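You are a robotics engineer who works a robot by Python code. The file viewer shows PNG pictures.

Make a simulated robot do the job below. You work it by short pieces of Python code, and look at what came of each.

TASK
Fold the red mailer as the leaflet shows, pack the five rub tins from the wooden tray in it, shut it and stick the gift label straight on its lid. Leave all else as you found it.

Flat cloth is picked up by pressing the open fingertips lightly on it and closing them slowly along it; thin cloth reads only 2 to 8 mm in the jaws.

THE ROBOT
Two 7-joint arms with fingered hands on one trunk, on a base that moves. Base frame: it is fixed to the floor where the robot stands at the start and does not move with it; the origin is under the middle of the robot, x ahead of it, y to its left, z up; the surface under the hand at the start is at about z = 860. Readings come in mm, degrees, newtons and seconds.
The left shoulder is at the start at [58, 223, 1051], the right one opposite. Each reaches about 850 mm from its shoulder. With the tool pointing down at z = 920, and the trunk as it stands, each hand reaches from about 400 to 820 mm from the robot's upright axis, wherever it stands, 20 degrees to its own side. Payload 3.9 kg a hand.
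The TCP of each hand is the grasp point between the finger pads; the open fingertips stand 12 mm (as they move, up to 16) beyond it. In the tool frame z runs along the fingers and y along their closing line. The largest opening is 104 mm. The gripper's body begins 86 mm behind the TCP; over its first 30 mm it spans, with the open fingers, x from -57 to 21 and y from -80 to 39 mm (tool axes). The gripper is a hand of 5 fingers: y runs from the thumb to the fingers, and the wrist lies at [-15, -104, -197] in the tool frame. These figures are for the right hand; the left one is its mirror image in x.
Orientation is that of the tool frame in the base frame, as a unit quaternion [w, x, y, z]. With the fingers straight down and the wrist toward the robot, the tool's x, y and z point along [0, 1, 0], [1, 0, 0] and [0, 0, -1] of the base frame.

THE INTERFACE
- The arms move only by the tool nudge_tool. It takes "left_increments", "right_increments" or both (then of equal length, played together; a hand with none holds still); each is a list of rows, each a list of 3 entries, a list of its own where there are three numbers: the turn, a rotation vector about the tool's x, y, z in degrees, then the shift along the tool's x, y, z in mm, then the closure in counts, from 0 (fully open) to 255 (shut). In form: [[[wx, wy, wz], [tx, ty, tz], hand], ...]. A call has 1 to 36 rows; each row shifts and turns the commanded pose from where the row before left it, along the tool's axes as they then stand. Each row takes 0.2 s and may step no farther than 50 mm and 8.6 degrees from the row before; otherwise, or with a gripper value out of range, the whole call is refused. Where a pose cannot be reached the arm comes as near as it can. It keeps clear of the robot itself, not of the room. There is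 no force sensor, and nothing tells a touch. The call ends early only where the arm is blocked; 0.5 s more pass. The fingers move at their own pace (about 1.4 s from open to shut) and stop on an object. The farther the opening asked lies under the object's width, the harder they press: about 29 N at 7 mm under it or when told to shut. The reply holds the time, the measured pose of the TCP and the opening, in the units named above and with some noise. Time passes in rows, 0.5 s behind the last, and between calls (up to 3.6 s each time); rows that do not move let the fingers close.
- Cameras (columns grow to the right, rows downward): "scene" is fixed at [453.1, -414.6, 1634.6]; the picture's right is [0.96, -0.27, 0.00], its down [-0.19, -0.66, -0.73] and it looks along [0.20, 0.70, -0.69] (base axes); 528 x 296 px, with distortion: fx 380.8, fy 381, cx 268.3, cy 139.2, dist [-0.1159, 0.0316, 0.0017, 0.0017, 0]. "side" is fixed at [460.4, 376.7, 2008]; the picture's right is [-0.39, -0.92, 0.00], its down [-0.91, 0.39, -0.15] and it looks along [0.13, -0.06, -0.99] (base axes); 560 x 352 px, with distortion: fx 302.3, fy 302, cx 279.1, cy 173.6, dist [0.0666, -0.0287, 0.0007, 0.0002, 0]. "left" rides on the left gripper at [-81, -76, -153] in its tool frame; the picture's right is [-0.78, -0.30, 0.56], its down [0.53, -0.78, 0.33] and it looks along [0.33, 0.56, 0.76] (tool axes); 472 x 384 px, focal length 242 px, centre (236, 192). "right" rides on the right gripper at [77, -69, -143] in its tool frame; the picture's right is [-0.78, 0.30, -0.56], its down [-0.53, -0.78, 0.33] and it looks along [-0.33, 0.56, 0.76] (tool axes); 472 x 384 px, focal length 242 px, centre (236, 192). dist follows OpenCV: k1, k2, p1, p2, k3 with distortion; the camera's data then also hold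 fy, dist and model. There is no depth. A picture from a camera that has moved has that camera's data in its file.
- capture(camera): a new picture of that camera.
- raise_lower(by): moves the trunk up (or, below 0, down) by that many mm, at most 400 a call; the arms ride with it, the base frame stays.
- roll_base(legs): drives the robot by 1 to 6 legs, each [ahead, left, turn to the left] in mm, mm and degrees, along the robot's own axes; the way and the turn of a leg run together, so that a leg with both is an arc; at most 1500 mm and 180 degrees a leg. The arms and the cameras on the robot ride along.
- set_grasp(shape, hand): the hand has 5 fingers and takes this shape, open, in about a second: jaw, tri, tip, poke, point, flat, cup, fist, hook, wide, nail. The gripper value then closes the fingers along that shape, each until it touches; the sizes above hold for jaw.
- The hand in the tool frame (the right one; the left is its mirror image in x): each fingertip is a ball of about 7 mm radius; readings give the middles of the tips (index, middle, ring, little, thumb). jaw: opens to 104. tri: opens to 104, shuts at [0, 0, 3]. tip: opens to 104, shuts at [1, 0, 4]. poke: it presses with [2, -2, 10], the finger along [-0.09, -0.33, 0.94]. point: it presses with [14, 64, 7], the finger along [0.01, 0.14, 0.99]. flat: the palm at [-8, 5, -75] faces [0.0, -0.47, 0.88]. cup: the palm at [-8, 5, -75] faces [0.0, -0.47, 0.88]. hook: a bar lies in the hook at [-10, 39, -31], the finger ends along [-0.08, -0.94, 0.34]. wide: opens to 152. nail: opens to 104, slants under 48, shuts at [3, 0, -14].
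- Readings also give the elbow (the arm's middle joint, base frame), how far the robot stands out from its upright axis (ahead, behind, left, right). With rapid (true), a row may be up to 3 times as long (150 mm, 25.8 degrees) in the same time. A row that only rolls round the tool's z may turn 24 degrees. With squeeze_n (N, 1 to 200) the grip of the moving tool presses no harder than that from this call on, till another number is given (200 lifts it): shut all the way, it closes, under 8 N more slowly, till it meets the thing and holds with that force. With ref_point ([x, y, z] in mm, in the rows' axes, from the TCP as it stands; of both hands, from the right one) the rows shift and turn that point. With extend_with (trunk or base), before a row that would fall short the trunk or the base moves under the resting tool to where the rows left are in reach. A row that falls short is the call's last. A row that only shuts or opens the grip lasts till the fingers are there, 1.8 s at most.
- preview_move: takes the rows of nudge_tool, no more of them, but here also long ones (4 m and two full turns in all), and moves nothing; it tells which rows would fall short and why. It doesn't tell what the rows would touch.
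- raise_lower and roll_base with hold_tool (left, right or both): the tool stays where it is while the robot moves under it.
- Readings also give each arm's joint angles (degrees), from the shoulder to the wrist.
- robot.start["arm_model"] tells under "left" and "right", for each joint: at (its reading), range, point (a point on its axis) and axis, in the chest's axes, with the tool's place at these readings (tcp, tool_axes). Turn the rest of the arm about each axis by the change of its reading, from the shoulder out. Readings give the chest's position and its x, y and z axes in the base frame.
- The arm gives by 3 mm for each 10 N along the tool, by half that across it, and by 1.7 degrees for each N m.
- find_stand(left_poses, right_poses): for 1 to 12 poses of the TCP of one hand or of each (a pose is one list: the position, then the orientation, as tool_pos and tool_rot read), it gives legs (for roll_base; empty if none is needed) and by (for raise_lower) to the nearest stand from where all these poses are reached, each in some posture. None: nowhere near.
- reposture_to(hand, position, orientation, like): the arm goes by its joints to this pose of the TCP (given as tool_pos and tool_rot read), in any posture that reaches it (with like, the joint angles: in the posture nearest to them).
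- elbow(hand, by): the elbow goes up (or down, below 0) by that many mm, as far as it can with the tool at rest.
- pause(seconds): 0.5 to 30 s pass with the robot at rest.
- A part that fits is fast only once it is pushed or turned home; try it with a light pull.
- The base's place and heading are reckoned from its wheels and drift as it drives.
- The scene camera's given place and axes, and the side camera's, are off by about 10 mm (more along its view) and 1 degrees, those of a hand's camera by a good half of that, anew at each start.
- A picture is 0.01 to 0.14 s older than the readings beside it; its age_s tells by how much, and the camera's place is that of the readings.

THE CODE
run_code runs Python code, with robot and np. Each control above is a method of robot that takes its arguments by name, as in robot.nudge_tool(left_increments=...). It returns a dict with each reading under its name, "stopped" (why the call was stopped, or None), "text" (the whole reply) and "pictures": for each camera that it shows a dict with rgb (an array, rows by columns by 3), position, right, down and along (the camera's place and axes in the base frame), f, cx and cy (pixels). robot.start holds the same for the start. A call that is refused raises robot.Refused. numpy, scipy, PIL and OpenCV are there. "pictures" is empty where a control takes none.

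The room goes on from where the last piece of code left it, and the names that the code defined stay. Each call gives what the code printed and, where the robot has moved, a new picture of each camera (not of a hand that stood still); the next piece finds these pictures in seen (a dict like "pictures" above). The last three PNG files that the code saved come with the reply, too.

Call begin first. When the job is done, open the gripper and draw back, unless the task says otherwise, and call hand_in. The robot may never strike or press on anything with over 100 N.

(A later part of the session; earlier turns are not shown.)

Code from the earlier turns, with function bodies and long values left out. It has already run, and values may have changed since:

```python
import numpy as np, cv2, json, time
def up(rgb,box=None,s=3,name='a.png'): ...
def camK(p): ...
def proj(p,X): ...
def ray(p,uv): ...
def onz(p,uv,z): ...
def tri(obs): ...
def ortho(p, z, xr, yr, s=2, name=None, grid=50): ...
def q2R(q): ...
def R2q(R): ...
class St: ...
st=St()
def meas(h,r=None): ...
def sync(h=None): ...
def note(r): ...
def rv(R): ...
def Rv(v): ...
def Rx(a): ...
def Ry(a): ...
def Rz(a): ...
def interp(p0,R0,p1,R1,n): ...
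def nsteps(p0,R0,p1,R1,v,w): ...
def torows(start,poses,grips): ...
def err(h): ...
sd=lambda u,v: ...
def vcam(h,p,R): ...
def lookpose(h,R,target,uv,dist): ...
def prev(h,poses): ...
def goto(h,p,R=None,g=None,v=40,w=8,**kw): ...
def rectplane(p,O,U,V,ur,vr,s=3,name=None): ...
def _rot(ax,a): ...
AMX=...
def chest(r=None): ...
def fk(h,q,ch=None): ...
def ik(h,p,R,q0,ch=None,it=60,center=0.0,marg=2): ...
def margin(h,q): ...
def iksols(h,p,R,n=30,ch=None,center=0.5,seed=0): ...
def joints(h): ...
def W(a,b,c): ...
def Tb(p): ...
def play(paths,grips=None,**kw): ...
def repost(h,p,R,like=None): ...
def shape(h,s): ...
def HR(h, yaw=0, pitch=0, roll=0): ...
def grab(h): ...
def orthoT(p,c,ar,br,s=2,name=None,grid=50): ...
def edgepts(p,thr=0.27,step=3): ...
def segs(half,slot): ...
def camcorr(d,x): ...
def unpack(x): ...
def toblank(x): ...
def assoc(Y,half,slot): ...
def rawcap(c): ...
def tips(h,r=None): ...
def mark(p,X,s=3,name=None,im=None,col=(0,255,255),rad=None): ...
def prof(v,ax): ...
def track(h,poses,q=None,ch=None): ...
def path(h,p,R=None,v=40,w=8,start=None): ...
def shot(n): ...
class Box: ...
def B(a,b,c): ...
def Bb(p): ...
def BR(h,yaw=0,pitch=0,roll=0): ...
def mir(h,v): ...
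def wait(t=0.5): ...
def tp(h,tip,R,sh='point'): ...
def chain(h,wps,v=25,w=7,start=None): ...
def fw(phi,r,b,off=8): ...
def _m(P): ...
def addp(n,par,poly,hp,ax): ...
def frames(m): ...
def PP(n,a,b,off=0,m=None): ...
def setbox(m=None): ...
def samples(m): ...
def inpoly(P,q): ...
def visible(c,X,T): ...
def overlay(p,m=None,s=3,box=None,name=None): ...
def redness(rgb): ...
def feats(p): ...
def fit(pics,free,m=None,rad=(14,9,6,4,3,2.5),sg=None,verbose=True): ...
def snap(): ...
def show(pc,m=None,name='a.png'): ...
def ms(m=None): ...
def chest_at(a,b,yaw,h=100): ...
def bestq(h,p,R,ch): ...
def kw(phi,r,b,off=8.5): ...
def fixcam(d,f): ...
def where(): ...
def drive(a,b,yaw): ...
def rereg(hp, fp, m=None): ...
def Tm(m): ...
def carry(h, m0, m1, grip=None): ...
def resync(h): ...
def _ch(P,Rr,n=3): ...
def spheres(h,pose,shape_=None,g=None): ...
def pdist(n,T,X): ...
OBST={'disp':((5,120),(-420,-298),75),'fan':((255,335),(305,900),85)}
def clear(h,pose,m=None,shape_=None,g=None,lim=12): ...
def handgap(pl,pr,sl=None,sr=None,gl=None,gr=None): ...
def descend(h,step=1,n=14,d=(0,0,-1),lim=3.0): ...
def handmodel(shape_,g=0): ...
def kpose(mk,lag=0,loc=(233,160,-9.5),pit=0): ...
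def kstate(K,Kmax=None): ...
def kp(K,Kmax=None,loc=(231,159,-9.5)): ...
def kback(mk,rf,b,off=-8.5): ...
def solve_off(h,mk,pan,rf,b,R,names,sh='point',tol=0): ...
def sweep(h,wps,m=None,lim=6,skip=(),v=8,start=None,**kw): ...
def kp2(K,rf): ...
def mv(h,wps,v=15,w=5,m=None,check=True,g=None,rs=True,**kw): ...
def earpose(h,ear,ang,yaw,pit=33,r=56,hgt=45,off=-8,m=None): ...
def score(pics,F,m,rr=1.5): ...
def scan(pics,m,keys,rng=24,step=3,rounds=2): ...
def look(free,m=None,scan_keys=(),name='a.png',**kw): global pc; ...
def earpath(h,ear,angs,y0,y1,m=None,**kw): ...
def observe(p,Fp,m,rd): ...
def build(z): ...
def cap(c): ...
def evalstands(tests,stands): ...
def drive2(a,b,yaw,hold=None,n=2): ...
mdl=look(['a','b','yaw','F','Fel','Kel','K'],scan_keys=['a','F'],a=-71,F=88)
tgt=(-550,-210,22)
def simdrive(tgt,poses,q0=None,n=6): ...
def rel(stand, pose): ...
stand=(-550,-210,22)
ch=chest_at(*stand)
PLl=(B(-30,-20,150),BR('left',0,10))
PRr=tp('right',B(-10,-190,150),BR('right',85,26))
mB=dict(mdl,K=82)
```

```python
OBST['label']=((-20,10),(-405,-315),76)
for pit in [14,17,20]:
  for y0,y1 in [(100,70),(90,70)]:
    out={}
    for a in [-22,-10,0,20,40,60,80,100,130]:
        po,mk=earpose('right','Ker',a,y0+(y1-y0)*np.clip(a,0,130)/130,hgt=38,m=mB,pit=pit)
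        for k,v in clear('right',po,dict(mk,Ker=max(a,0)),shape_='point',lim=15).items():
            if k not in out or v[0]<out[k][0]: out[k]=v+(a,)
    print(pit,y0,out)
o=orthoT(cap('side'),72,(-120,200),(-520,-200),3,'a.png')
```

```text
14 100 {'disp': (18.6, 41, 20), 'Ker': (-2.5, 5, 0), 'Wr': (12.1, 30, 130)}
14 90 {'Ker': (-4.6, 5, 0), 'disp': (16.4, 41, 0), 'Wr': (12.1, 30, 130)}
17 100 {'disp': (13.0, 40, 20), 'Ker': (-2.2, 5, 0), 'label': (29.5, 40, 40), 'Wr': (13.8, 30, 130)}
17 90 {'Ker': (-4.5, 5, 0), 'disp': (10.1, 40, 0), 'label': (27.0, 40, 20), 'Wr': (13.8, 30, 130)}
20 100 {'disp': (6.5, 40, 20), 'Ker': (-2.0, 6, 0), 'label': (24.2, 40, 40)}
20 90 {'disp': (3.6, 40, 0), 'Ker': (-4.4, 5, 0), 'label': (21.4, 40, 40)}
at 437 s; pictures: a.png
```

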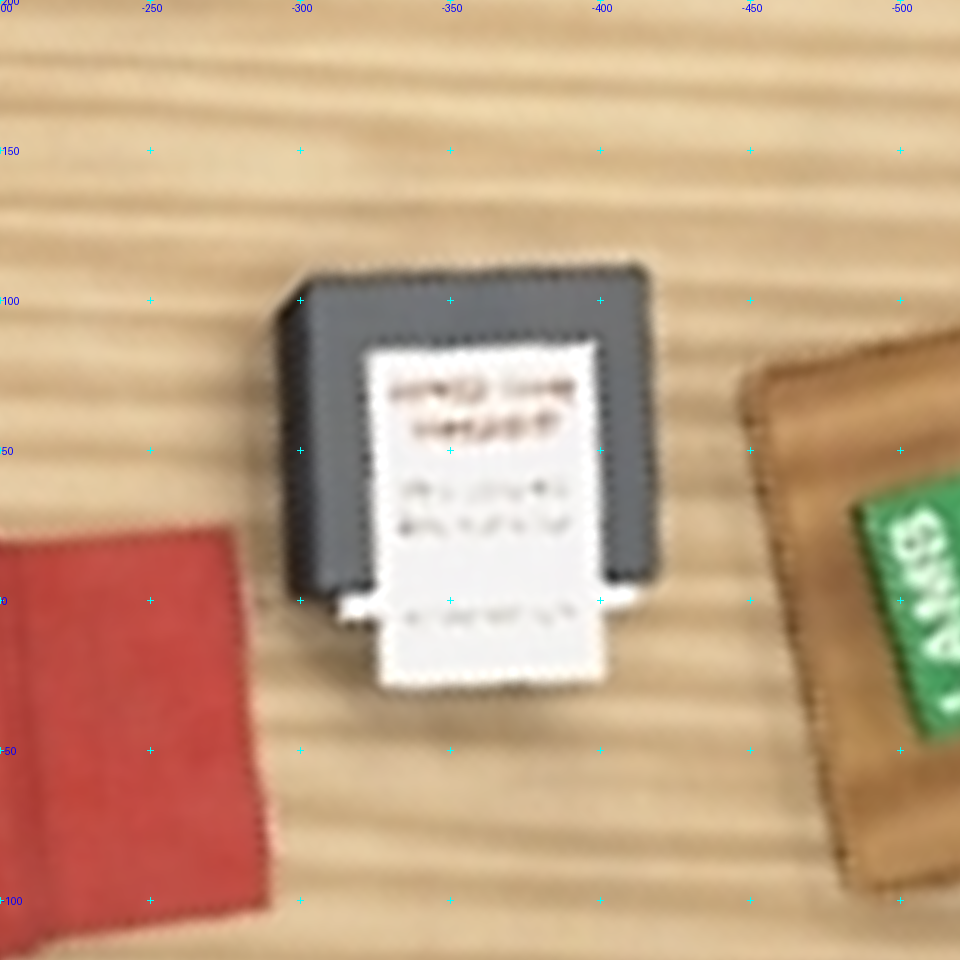

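```python
OBST['label']=((-30,10),(-405,-312),76)
PRr=tp('right',B(0,-215,150),BR('right',90,22))
for q in iksols('right',*PRr,n=25,ch=ch)[:4]: print(q.round(),round(margin('right',q)))
repost('right',*rel(stand,PRr),like=[53,73,-50,105,-50,51,121])
repost('left',*rel(stand,PLl),like=[104,25,-97,114,52,-73,82])
shape('right','point'); shape('left','jaw')
play({'left':[st.cmd['left']]},{'left':255},squeeze_n=200); print(st.last['left_fingertips'])
drive2(-850,-330,22,None,1)
print(Tb(meas('left')[0]),Tb(meas('right')[0]))
```

```text
[ 61.  72. -55.  97. -49.  62. 117.] 47
[ 80.  74. -79.  97. -41.  57. 112.] 47
[ 46.  66. -33.  97. -58.  69. 123.] 46
[ 38.  58. -17.  97. 112. -78. -53.] 37
right repost (array([-1.33,  0.91,  0.  ]), array([-0.17,  0.04, -0.37])) [ 66.6  70.5 -60.6  94.8 -47.8  61.5 116.5]
left repost (array([ 1.05, -0.43, -0.6 ]), array([-0.33,  0.03, -0.06])) [100.5  25.3 -92.9 112.9  50.6 -74.6  78.9]
right point [[13.9, 64.3, -1.3], [-10.1, -6.9, -54.6], [-25.3, -10.8, -56.8], [-38.2, -11.6, -62.8], [18.6, 33.1, -25.7]] 0.0
left jaw [[-6.0, 59.0, 2.8], [11.0, 54.4, 4.0], [27.0, 52.2, 2.3], [43.7, 44.4, -14.1], [-1.7, -51.3, 4.9]] 97.0
[[-5.9, 3.7, 4.0], [10.5, 2.7, 4.6], [27.8, 3.8, 0.4], [42.8, 53.3, -17.5], [0.5, -8.1, 2.7]]
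stand [-852.5  -335.33   21.7 ] []
[-398.4  -164.85  152.3 ] [-329.64 -412.12  126.9 ]
at 456 s; pictures: scene, right, left, side
```

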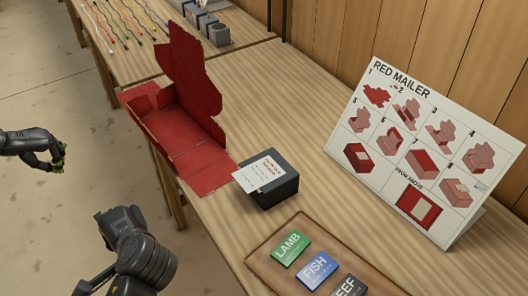

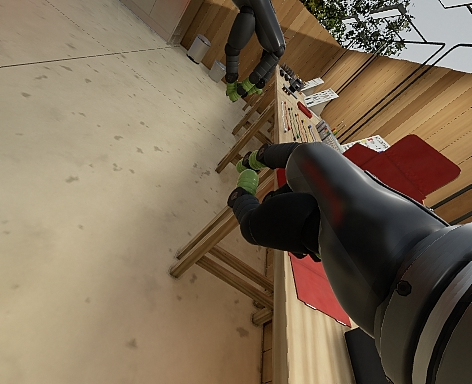

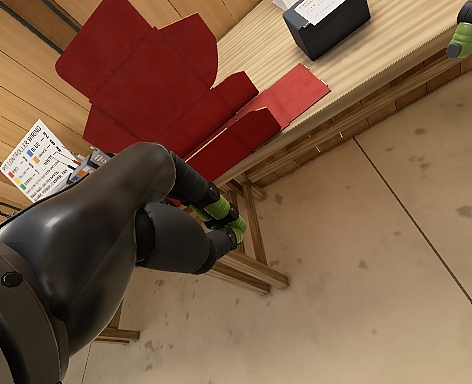

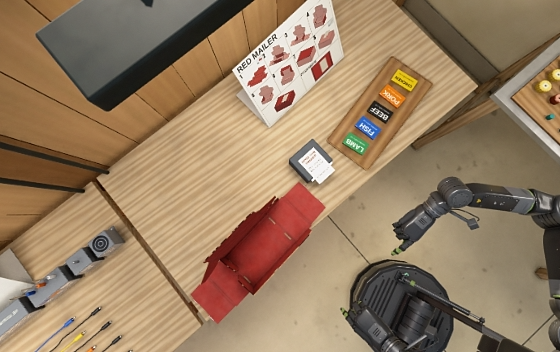

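```python
print(st.last['left_fingertips'])
if st.last['left_fingertips'][3][1]>25:
    play({'left':[st.cmd['left']]},{'left':0}); play({'left':[st.cmd['left']]},{'left':255}); wait(); print(st.last['left_fingertips'])
drive2(-590,-226,22,None,1)
pc=snap(); m1=scan([pc['left'],pc['right']],mdl,['a','b','yaw']); print(ms(m1))
show(pc,m1)
```

```text
[[-6.7, 4.7, 5.4], [7.4, 2.2, 2.2], [26.4, 3.3, -0.1], [42.9, 39.7, -11.6], [-1.0, -1.2, 1.2]]
[[-6.7, 48.4, 4.4], [11.5, 3.1, 3.2], [27.9, 8.8, -0.5], [42.4, 37.2, -12.0], [-0.9, -2.6, 1.8]]
stand [-594.9  -225.06   22.1 ] []
{'a': -61.2, 'b': -23.2, 'c': -0.5, 'yaw': 5.9, 'F': 81.9, 'K': 87.5, 'T': -0.6, 'Fel': 86.8, 'Kel': 95.6, 'Wl': 19.3}
at 468 s; pictures: scene, right, left, side, a.png
```

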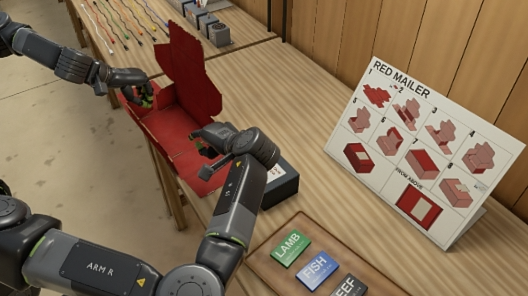

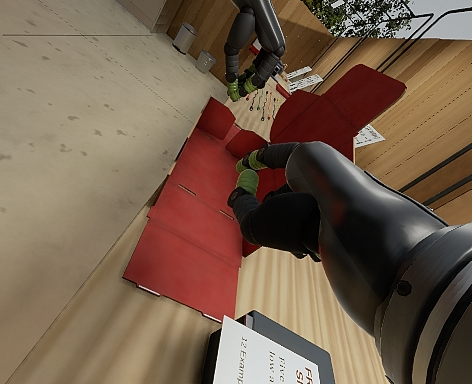

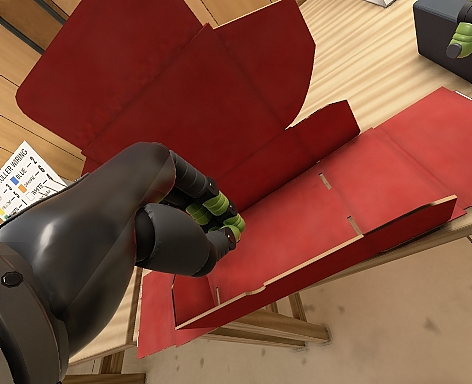

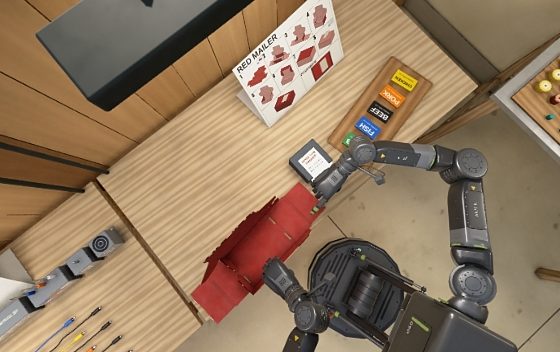

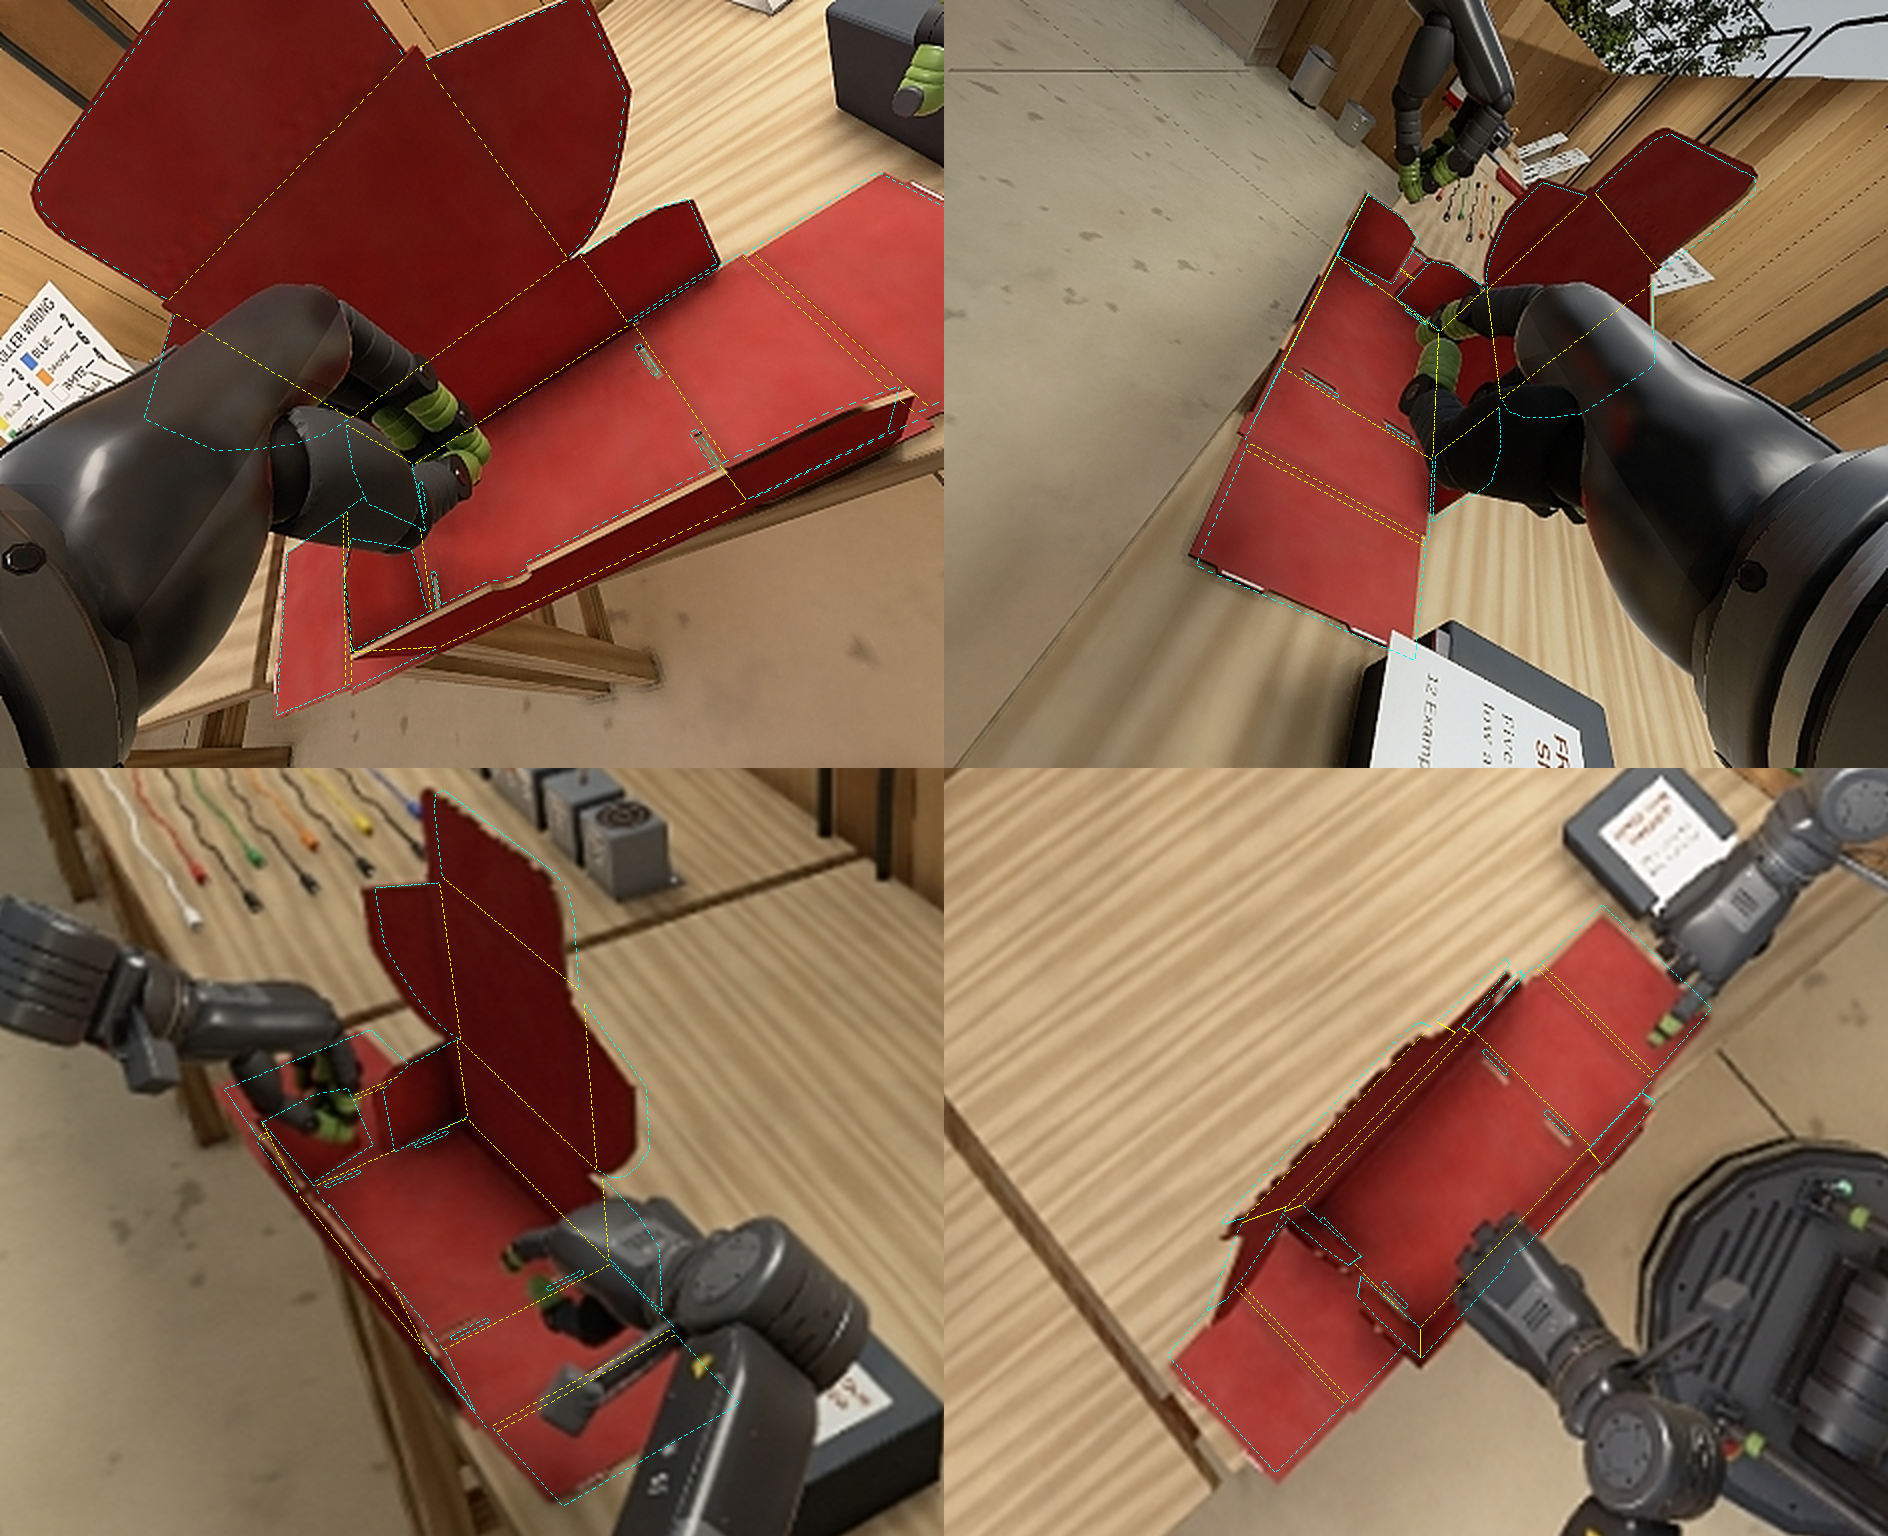

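```python
def rereg2(pc,m=None,hands=('left','right')):
    m=m or mdl; hp=[pc[h] for h in hands]; fp=[pc['scene'],pc['side']]
    mh=fit(hp,['a','b','yaw'],scan(hp,m,['a','b','yaw'],rng=36),rad=(6,4,3,2.5)); mf=fit(fp,['a','b','yaw'],m)
    dth=mh['yaw']-mf['yaw']; Q=Rz(dth)[:2,:2]; d=np.array([mh['a'],mh['b']])-Q@[mf['a'],mf['b']]
    st.fix=np.r_[Q@st.fix[:2]+d,st.fix[2]+dth]; print('fix',st.fix); return mh
drive2(-545,-212,22,None,1)
print(st.last['left_fingertips'],st.last['left_gripper_width'])
pc=snap(); mdl=rereg2(pc); setbox()
mdl=look(['a','b','yaw','F','K','L','Kel','Fel','Ker','Fer','Wr']); setbox(); print(ms())
```

```text
stand [-544.65 -213.51   21.9 ] []
[[-6.1, 6.0, 4.6], [12.6, -0.6, 1.8], [28.1, 4.6, 0.1], [42.6, 5.6, -11.9], [1.4, 1.5, -0.4]] 0.0
fit {'a': -64.0, 'b': -25.5, 'yaw': 5.6} n [466, 523] med 0.54
fit {'a': -69.0, 'b': -17.9, 'yaw': 6.1} n [549, 554] med 0.47
fix [ 2.67 -5.16 -0.49]
fit {'a': -63.9, 'b': -25.4, 'yaw': 5.6, 'F': 82.0, 'K': 88.2, 'L': -0.5, 'Kel': 96.1, 'Fel': 88.8, 'Ker': 0.1, 'Fer': -0.8, 'Wr': -1.0} n [451, 531, 537, 552] med 0.5
{'a': -63.9, 'b': -25.4, 'c': -0.5, 'yaw': 5.6, 'F': 82.0, 'K': 88.2, 'L': -0.5, 'T': -0.6, 'Fel': 88.8, 'Kel': 96.1, 'Wl': 19.3, 'Fer': -0.8, 'Ker': 0.1, 'Wr': -1.0}
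at 469 s; pictures: scene, right, left, side, a.png
```

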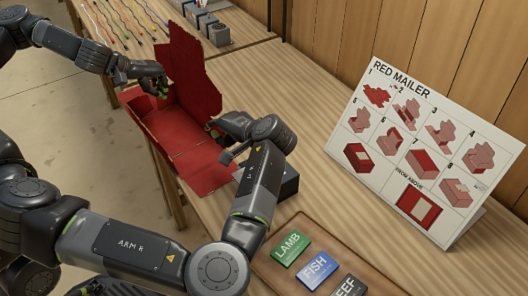

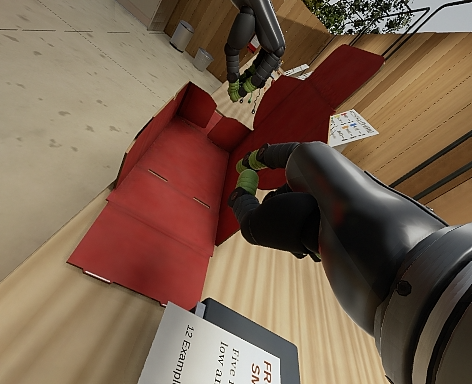

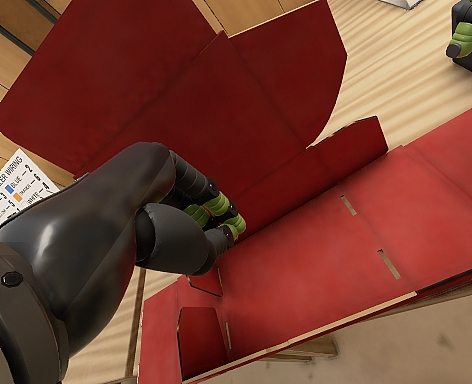

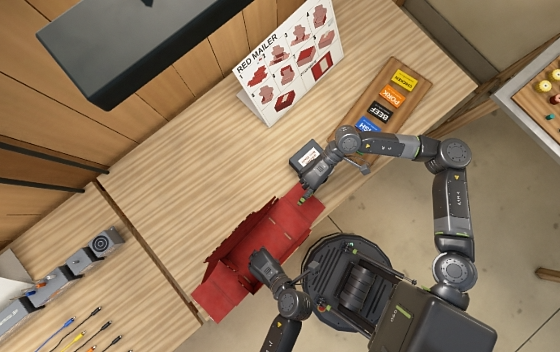

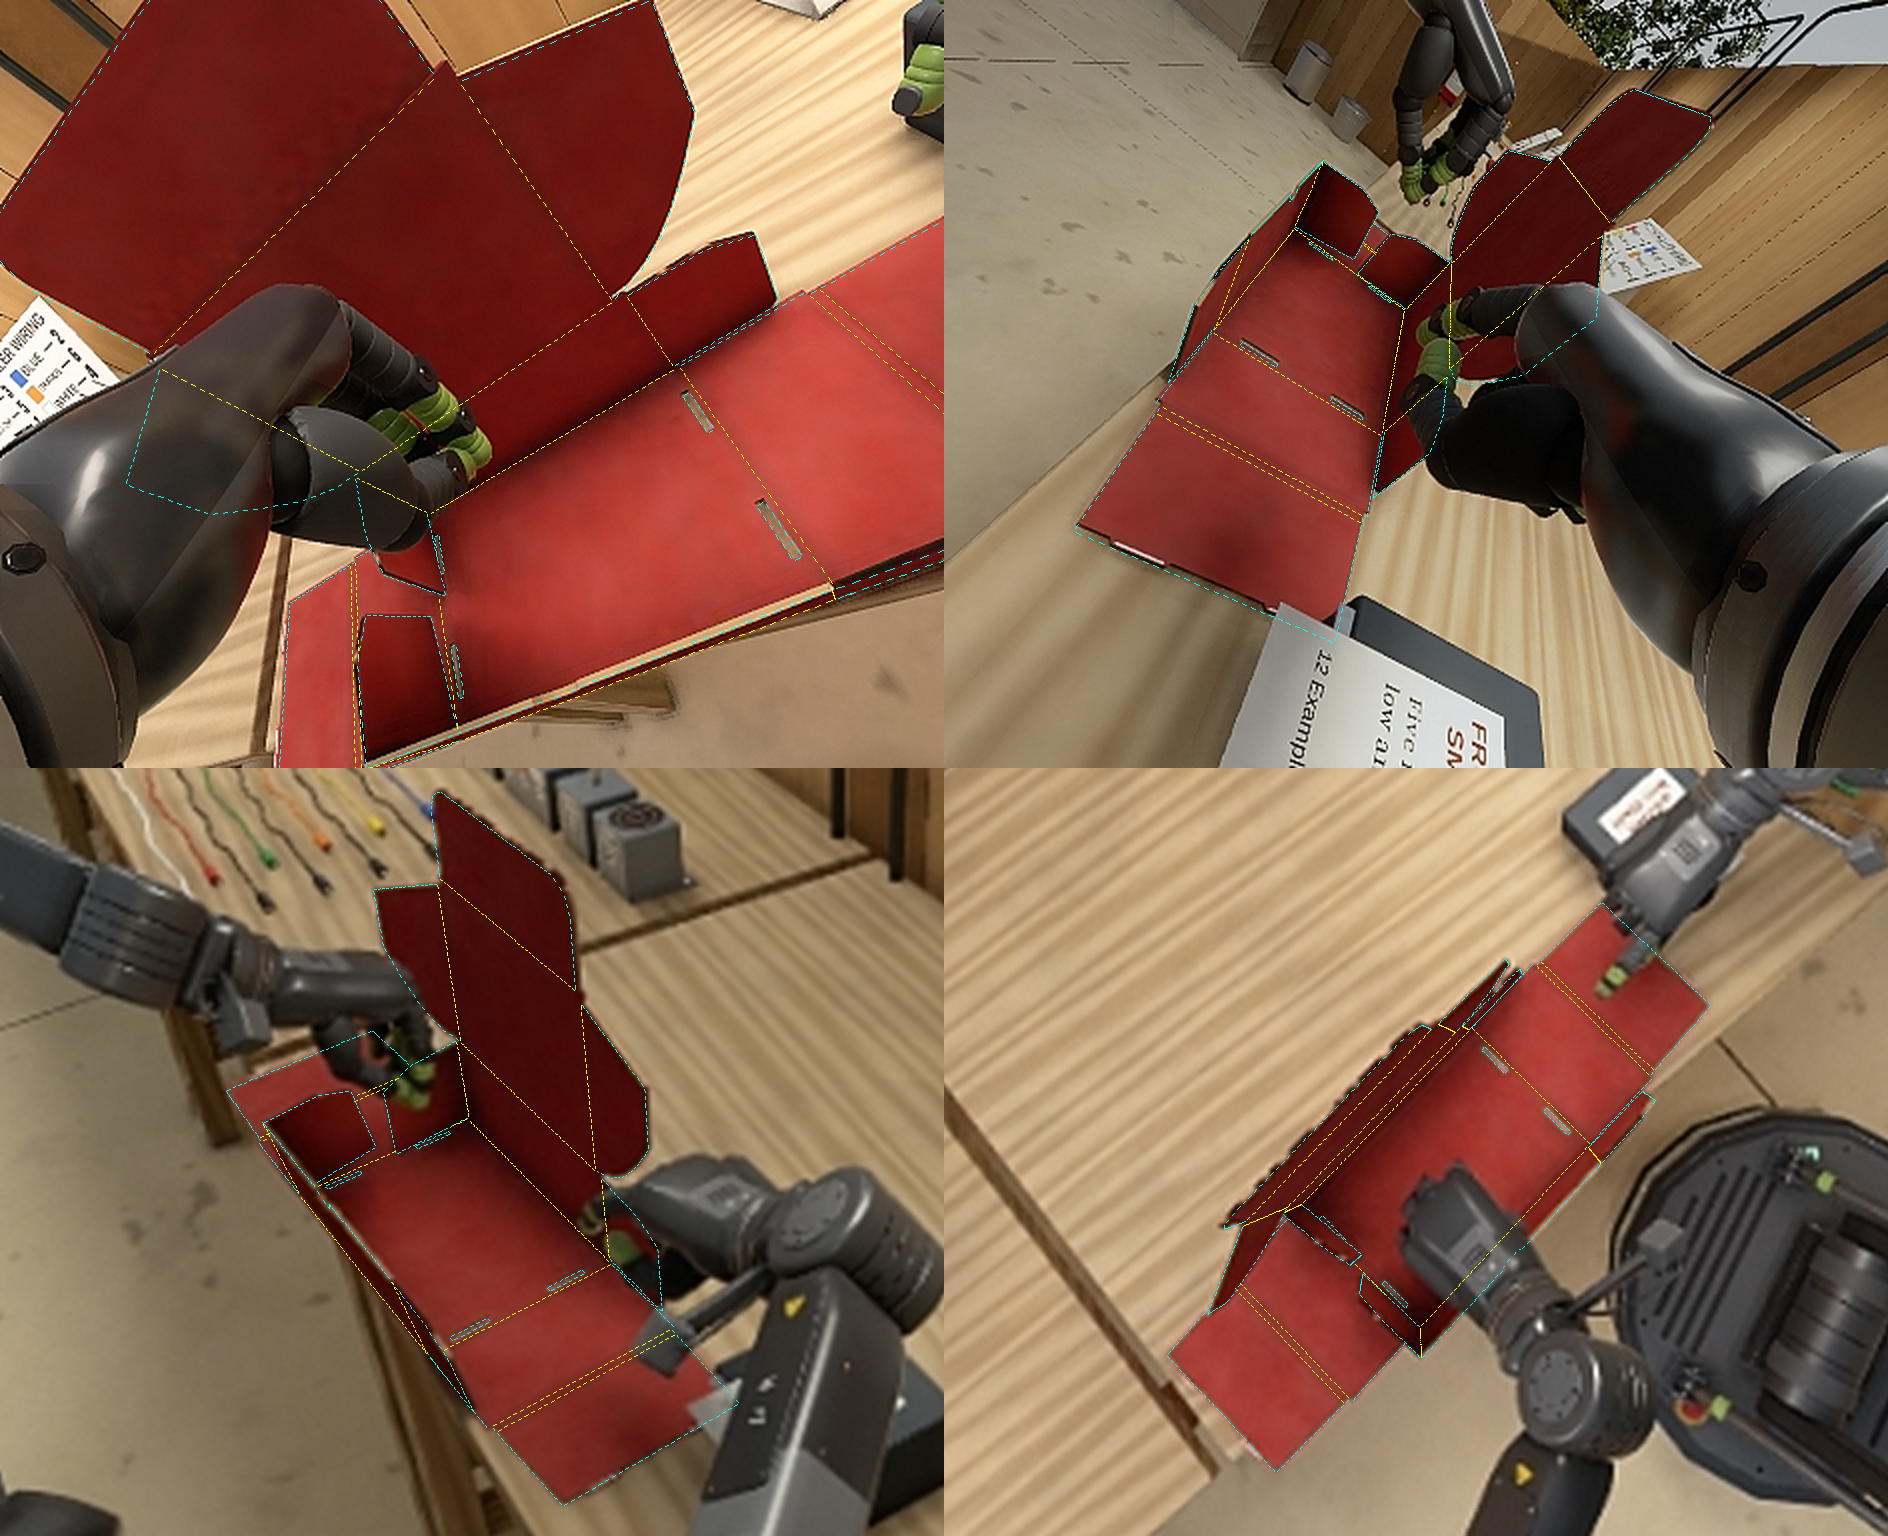

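```python
w_=[(B(30,-25,60),BR('left',0,20)),(B(45,-25,20),BR('left',0,20))]
print(sweep('left',w_,lim=8))
mv('left',w_,v=18,w=4)
mv('left',[(B(45,-25,6.5),BR('left',0,20))],v=4)
print(Bb(tips('left')))
mv('left',[(B(45,-25,6.5),BR('left',0,11))],w=2)
mdl=look(['a','b','yaw','K','L'],name=None); print(ms())
p0=earpose('right','Ker',-22,102,hgt=38,m=mdl,pit=15)[0]
w_=[tp('right',B(40,-225,150),BR('right',100,15)),tp('right',B(112,-222,110),BR('right',102,15)),tp('right',B(112,-190,60),BR('right',102,15)),p0]
print(sweep('right',w_,lim=15)); print(track('right',chain('right',w_)))
```

```text
{'base': (6.0, 9, 19)}
left err [-0.59  0.65  0.  ] [ 0.08  0.32 -0.05] j [  84.   19. -102.   98.   20.  -63.   88.]
left err [ 0.31 -2.15  3.1 ] [ 0.16 -0.01 -0.13] j [  83.   18. -103.   98.   18.  -62.   89.]
[[ 51.64 -33.21   7.32]
 [ 43.7  -15.29   8.82]
 [ 48.86   0.99  11.16]
 [ 45.71  15.47  22.81]
 [ 45.71 -25.7   10.49]]
left err [1.51 0.05 4.  ] [-0.13 -0.63 -0.1 ] j [  86.   17. -101.   94.   33.  -60.   81.]
fit {'a': -64.1, 'b': -25.3, 'yaw': 5.7, 'K': 81.3, 'L': 13.8} n [132, 402, 340, 554] med 0.49
{'a': -64.1, 'b': -25.3, 'c': -0.5, 'yaw': 5.7, 'F': 82.0, 'K': 81.3, 'L': 13.8, 'T': -0.6, 'Fel': 88.8, 'Kel': 96.1, 'Wl': 19.3, 'Fer': -0.8, 'Ker': 0.1, 'Wr': -1.0}
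{'disp': (12.4, 43, 25)}
(np.float64(0.0059608326586733365), 28.550011514095544, array([ 77.8 ,  36.71, -80.18,  42.35, -46.09,  77.31,  89.17]))
at 474 s; pictures: scene, left, side
```

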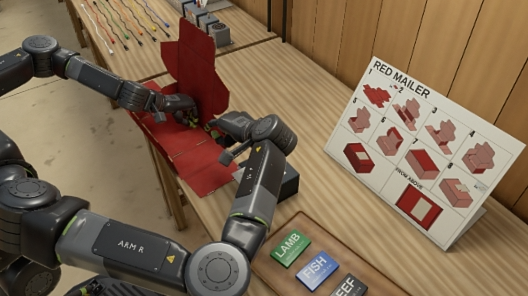

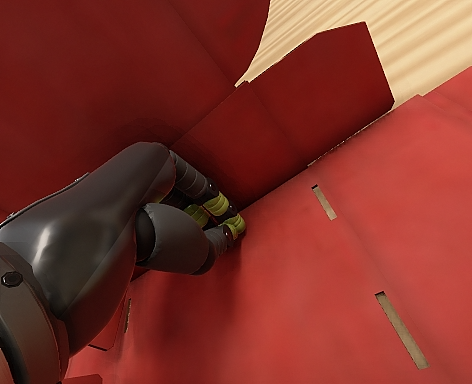

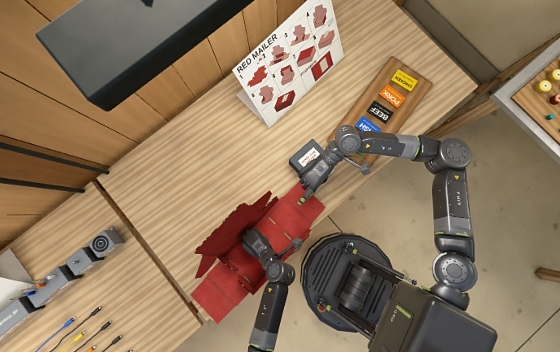

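```python
mdl=look(['a','b','yaw','K','L','T'],scan_keys=['K','L'],K=80,L=0); print(ms())
```

```text
fit {'a': -64.0, 'b': -25.4, 'yaw': 5.7, 'K': 82.1, 'L': -2.5, 'T': 0.3} n [135, 469, 423, 581] med 0.47
{'a': -64.0, 'b': -25.4, 'c': -0.5, 'yaw': 5.7, 'F': 82.0, 'K': 82.1, 'L': -2.5, 'T': 0.3, 'Fel': 88.8, 'Kel': 96.1, 'Wl': 19.3, 'Fer': -0.8, 'Ker': 0.1, 'Wr': -1.0}
at 474 s; pictures: a.png
```

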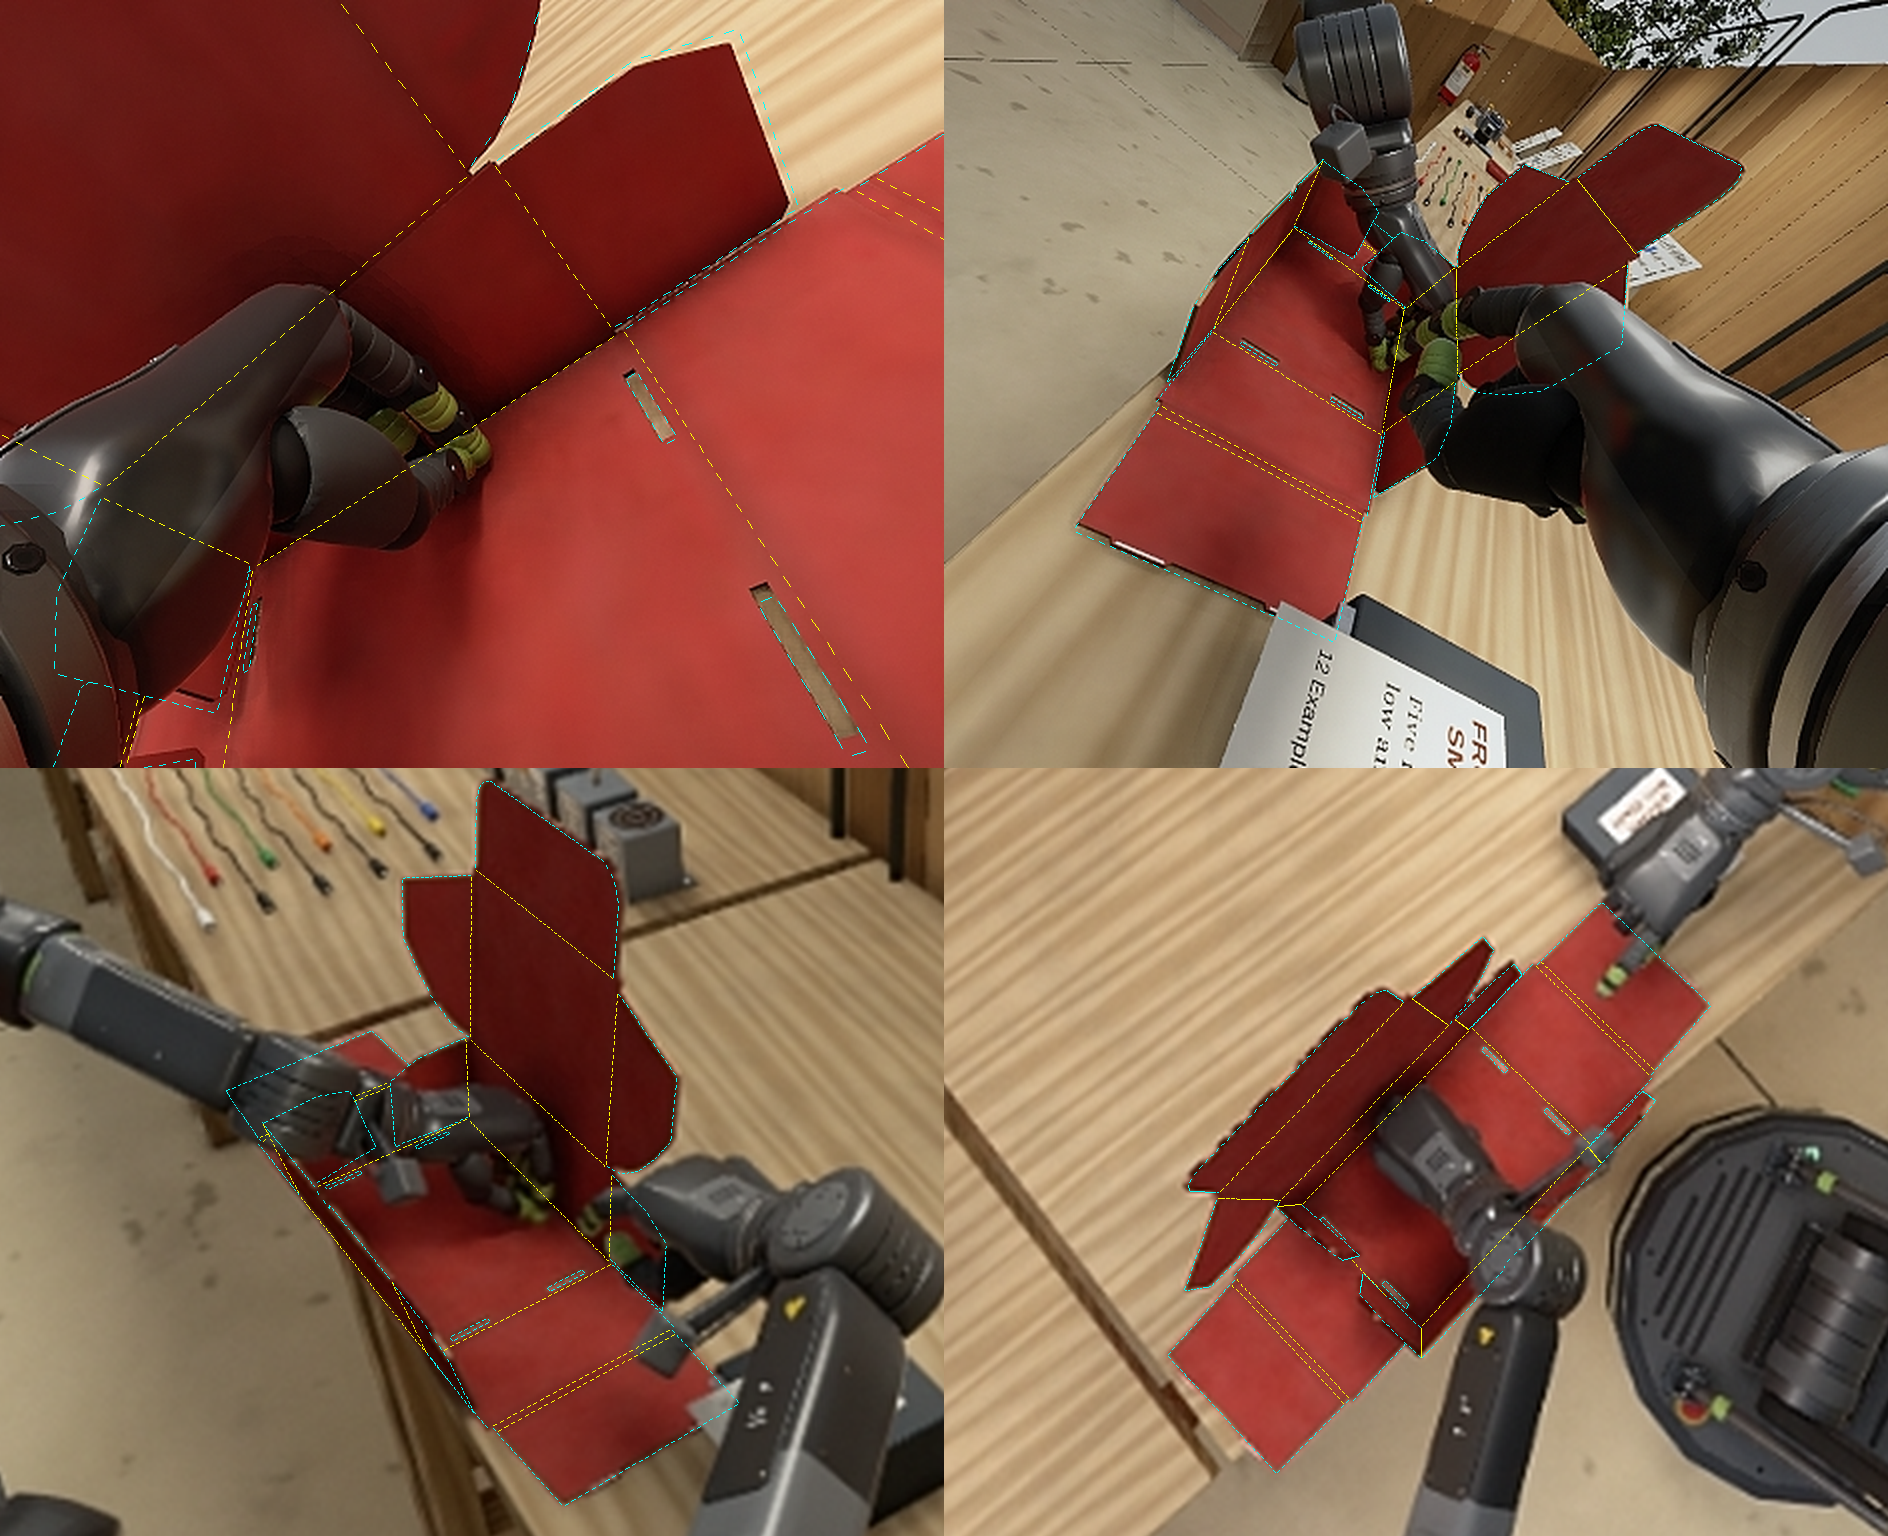

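```python
setbox()
p,R=st.cmd['left']; mv('left',[(p-[0,0,1.5],R)])
p0=earpose('right','Ker',-22,102,hgt=38,m=mdl,pit=15)[0]
w_=[tp('right',B(40,-225,150),BR('right',100,15)),tp('right',B(110,-220,120),BR('right',102,15)),tp('right',B(108,-180,68),BR('right',102,15)),p0]
print(sweep('right',w_,lim=15))
mv('right',w_,v=14,w=4)
w_=earpath('right','Ker',[-10,0,10,20,30,40],102,70,m=mdl,hgt=38,pit=15)
print(sweep('right',w_,lim=15,skip=('Ker',)))
mv('right',w_,v=8,w=3)
mdl=look(['a','b','yaw','K','Ker'],scan_keys=['Ker'],Ker=42); print(ms(),Bb(tips('right'))[0])
```

```text
left err [1.61 0.05 5.5 ] [-0.2  -0.72 -0.04] j [  86.   17. -101.   94.   33.  -60.   81.]
{'disp': (18.4, 40, 30)}
right err [ 1.6  -1.24  0.66] [-0.07  0.07 -0.24] j [ 72.  36. -64.  43. -59.  82.  92.]
{'disp': (12.2, 41, 5), 'label': (28.6, 40, 11)}
right err [ 0.57 -0.31  0.87] [-0.15 -0.01  0.11] j [ 63.  54. -63.  80. -61.  62. 113.]
fit {'a': -63.8, 'b': -25.3, 'yaw': 5.6, 'K': 82.1, 'Ker': 37.2} n [151, 346, 468, 564] med 0.49
{'a': -63.8, 'b': -25.3, 'c': -0.5, 'yaw': 5.6, 'F': 82.0, 'K': 82.1, 'L': -2.5, 'T': 0.3, 'Fel': 88.8, 'Kel': 96.1, 'Wl': 19.3, 'Fer': -0.8, 'Ker': 37.2, 'Wr': -1.0} [  50.82 -155.69   41.31]
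at 482 s; pictures: scene, right, side, a.png
```

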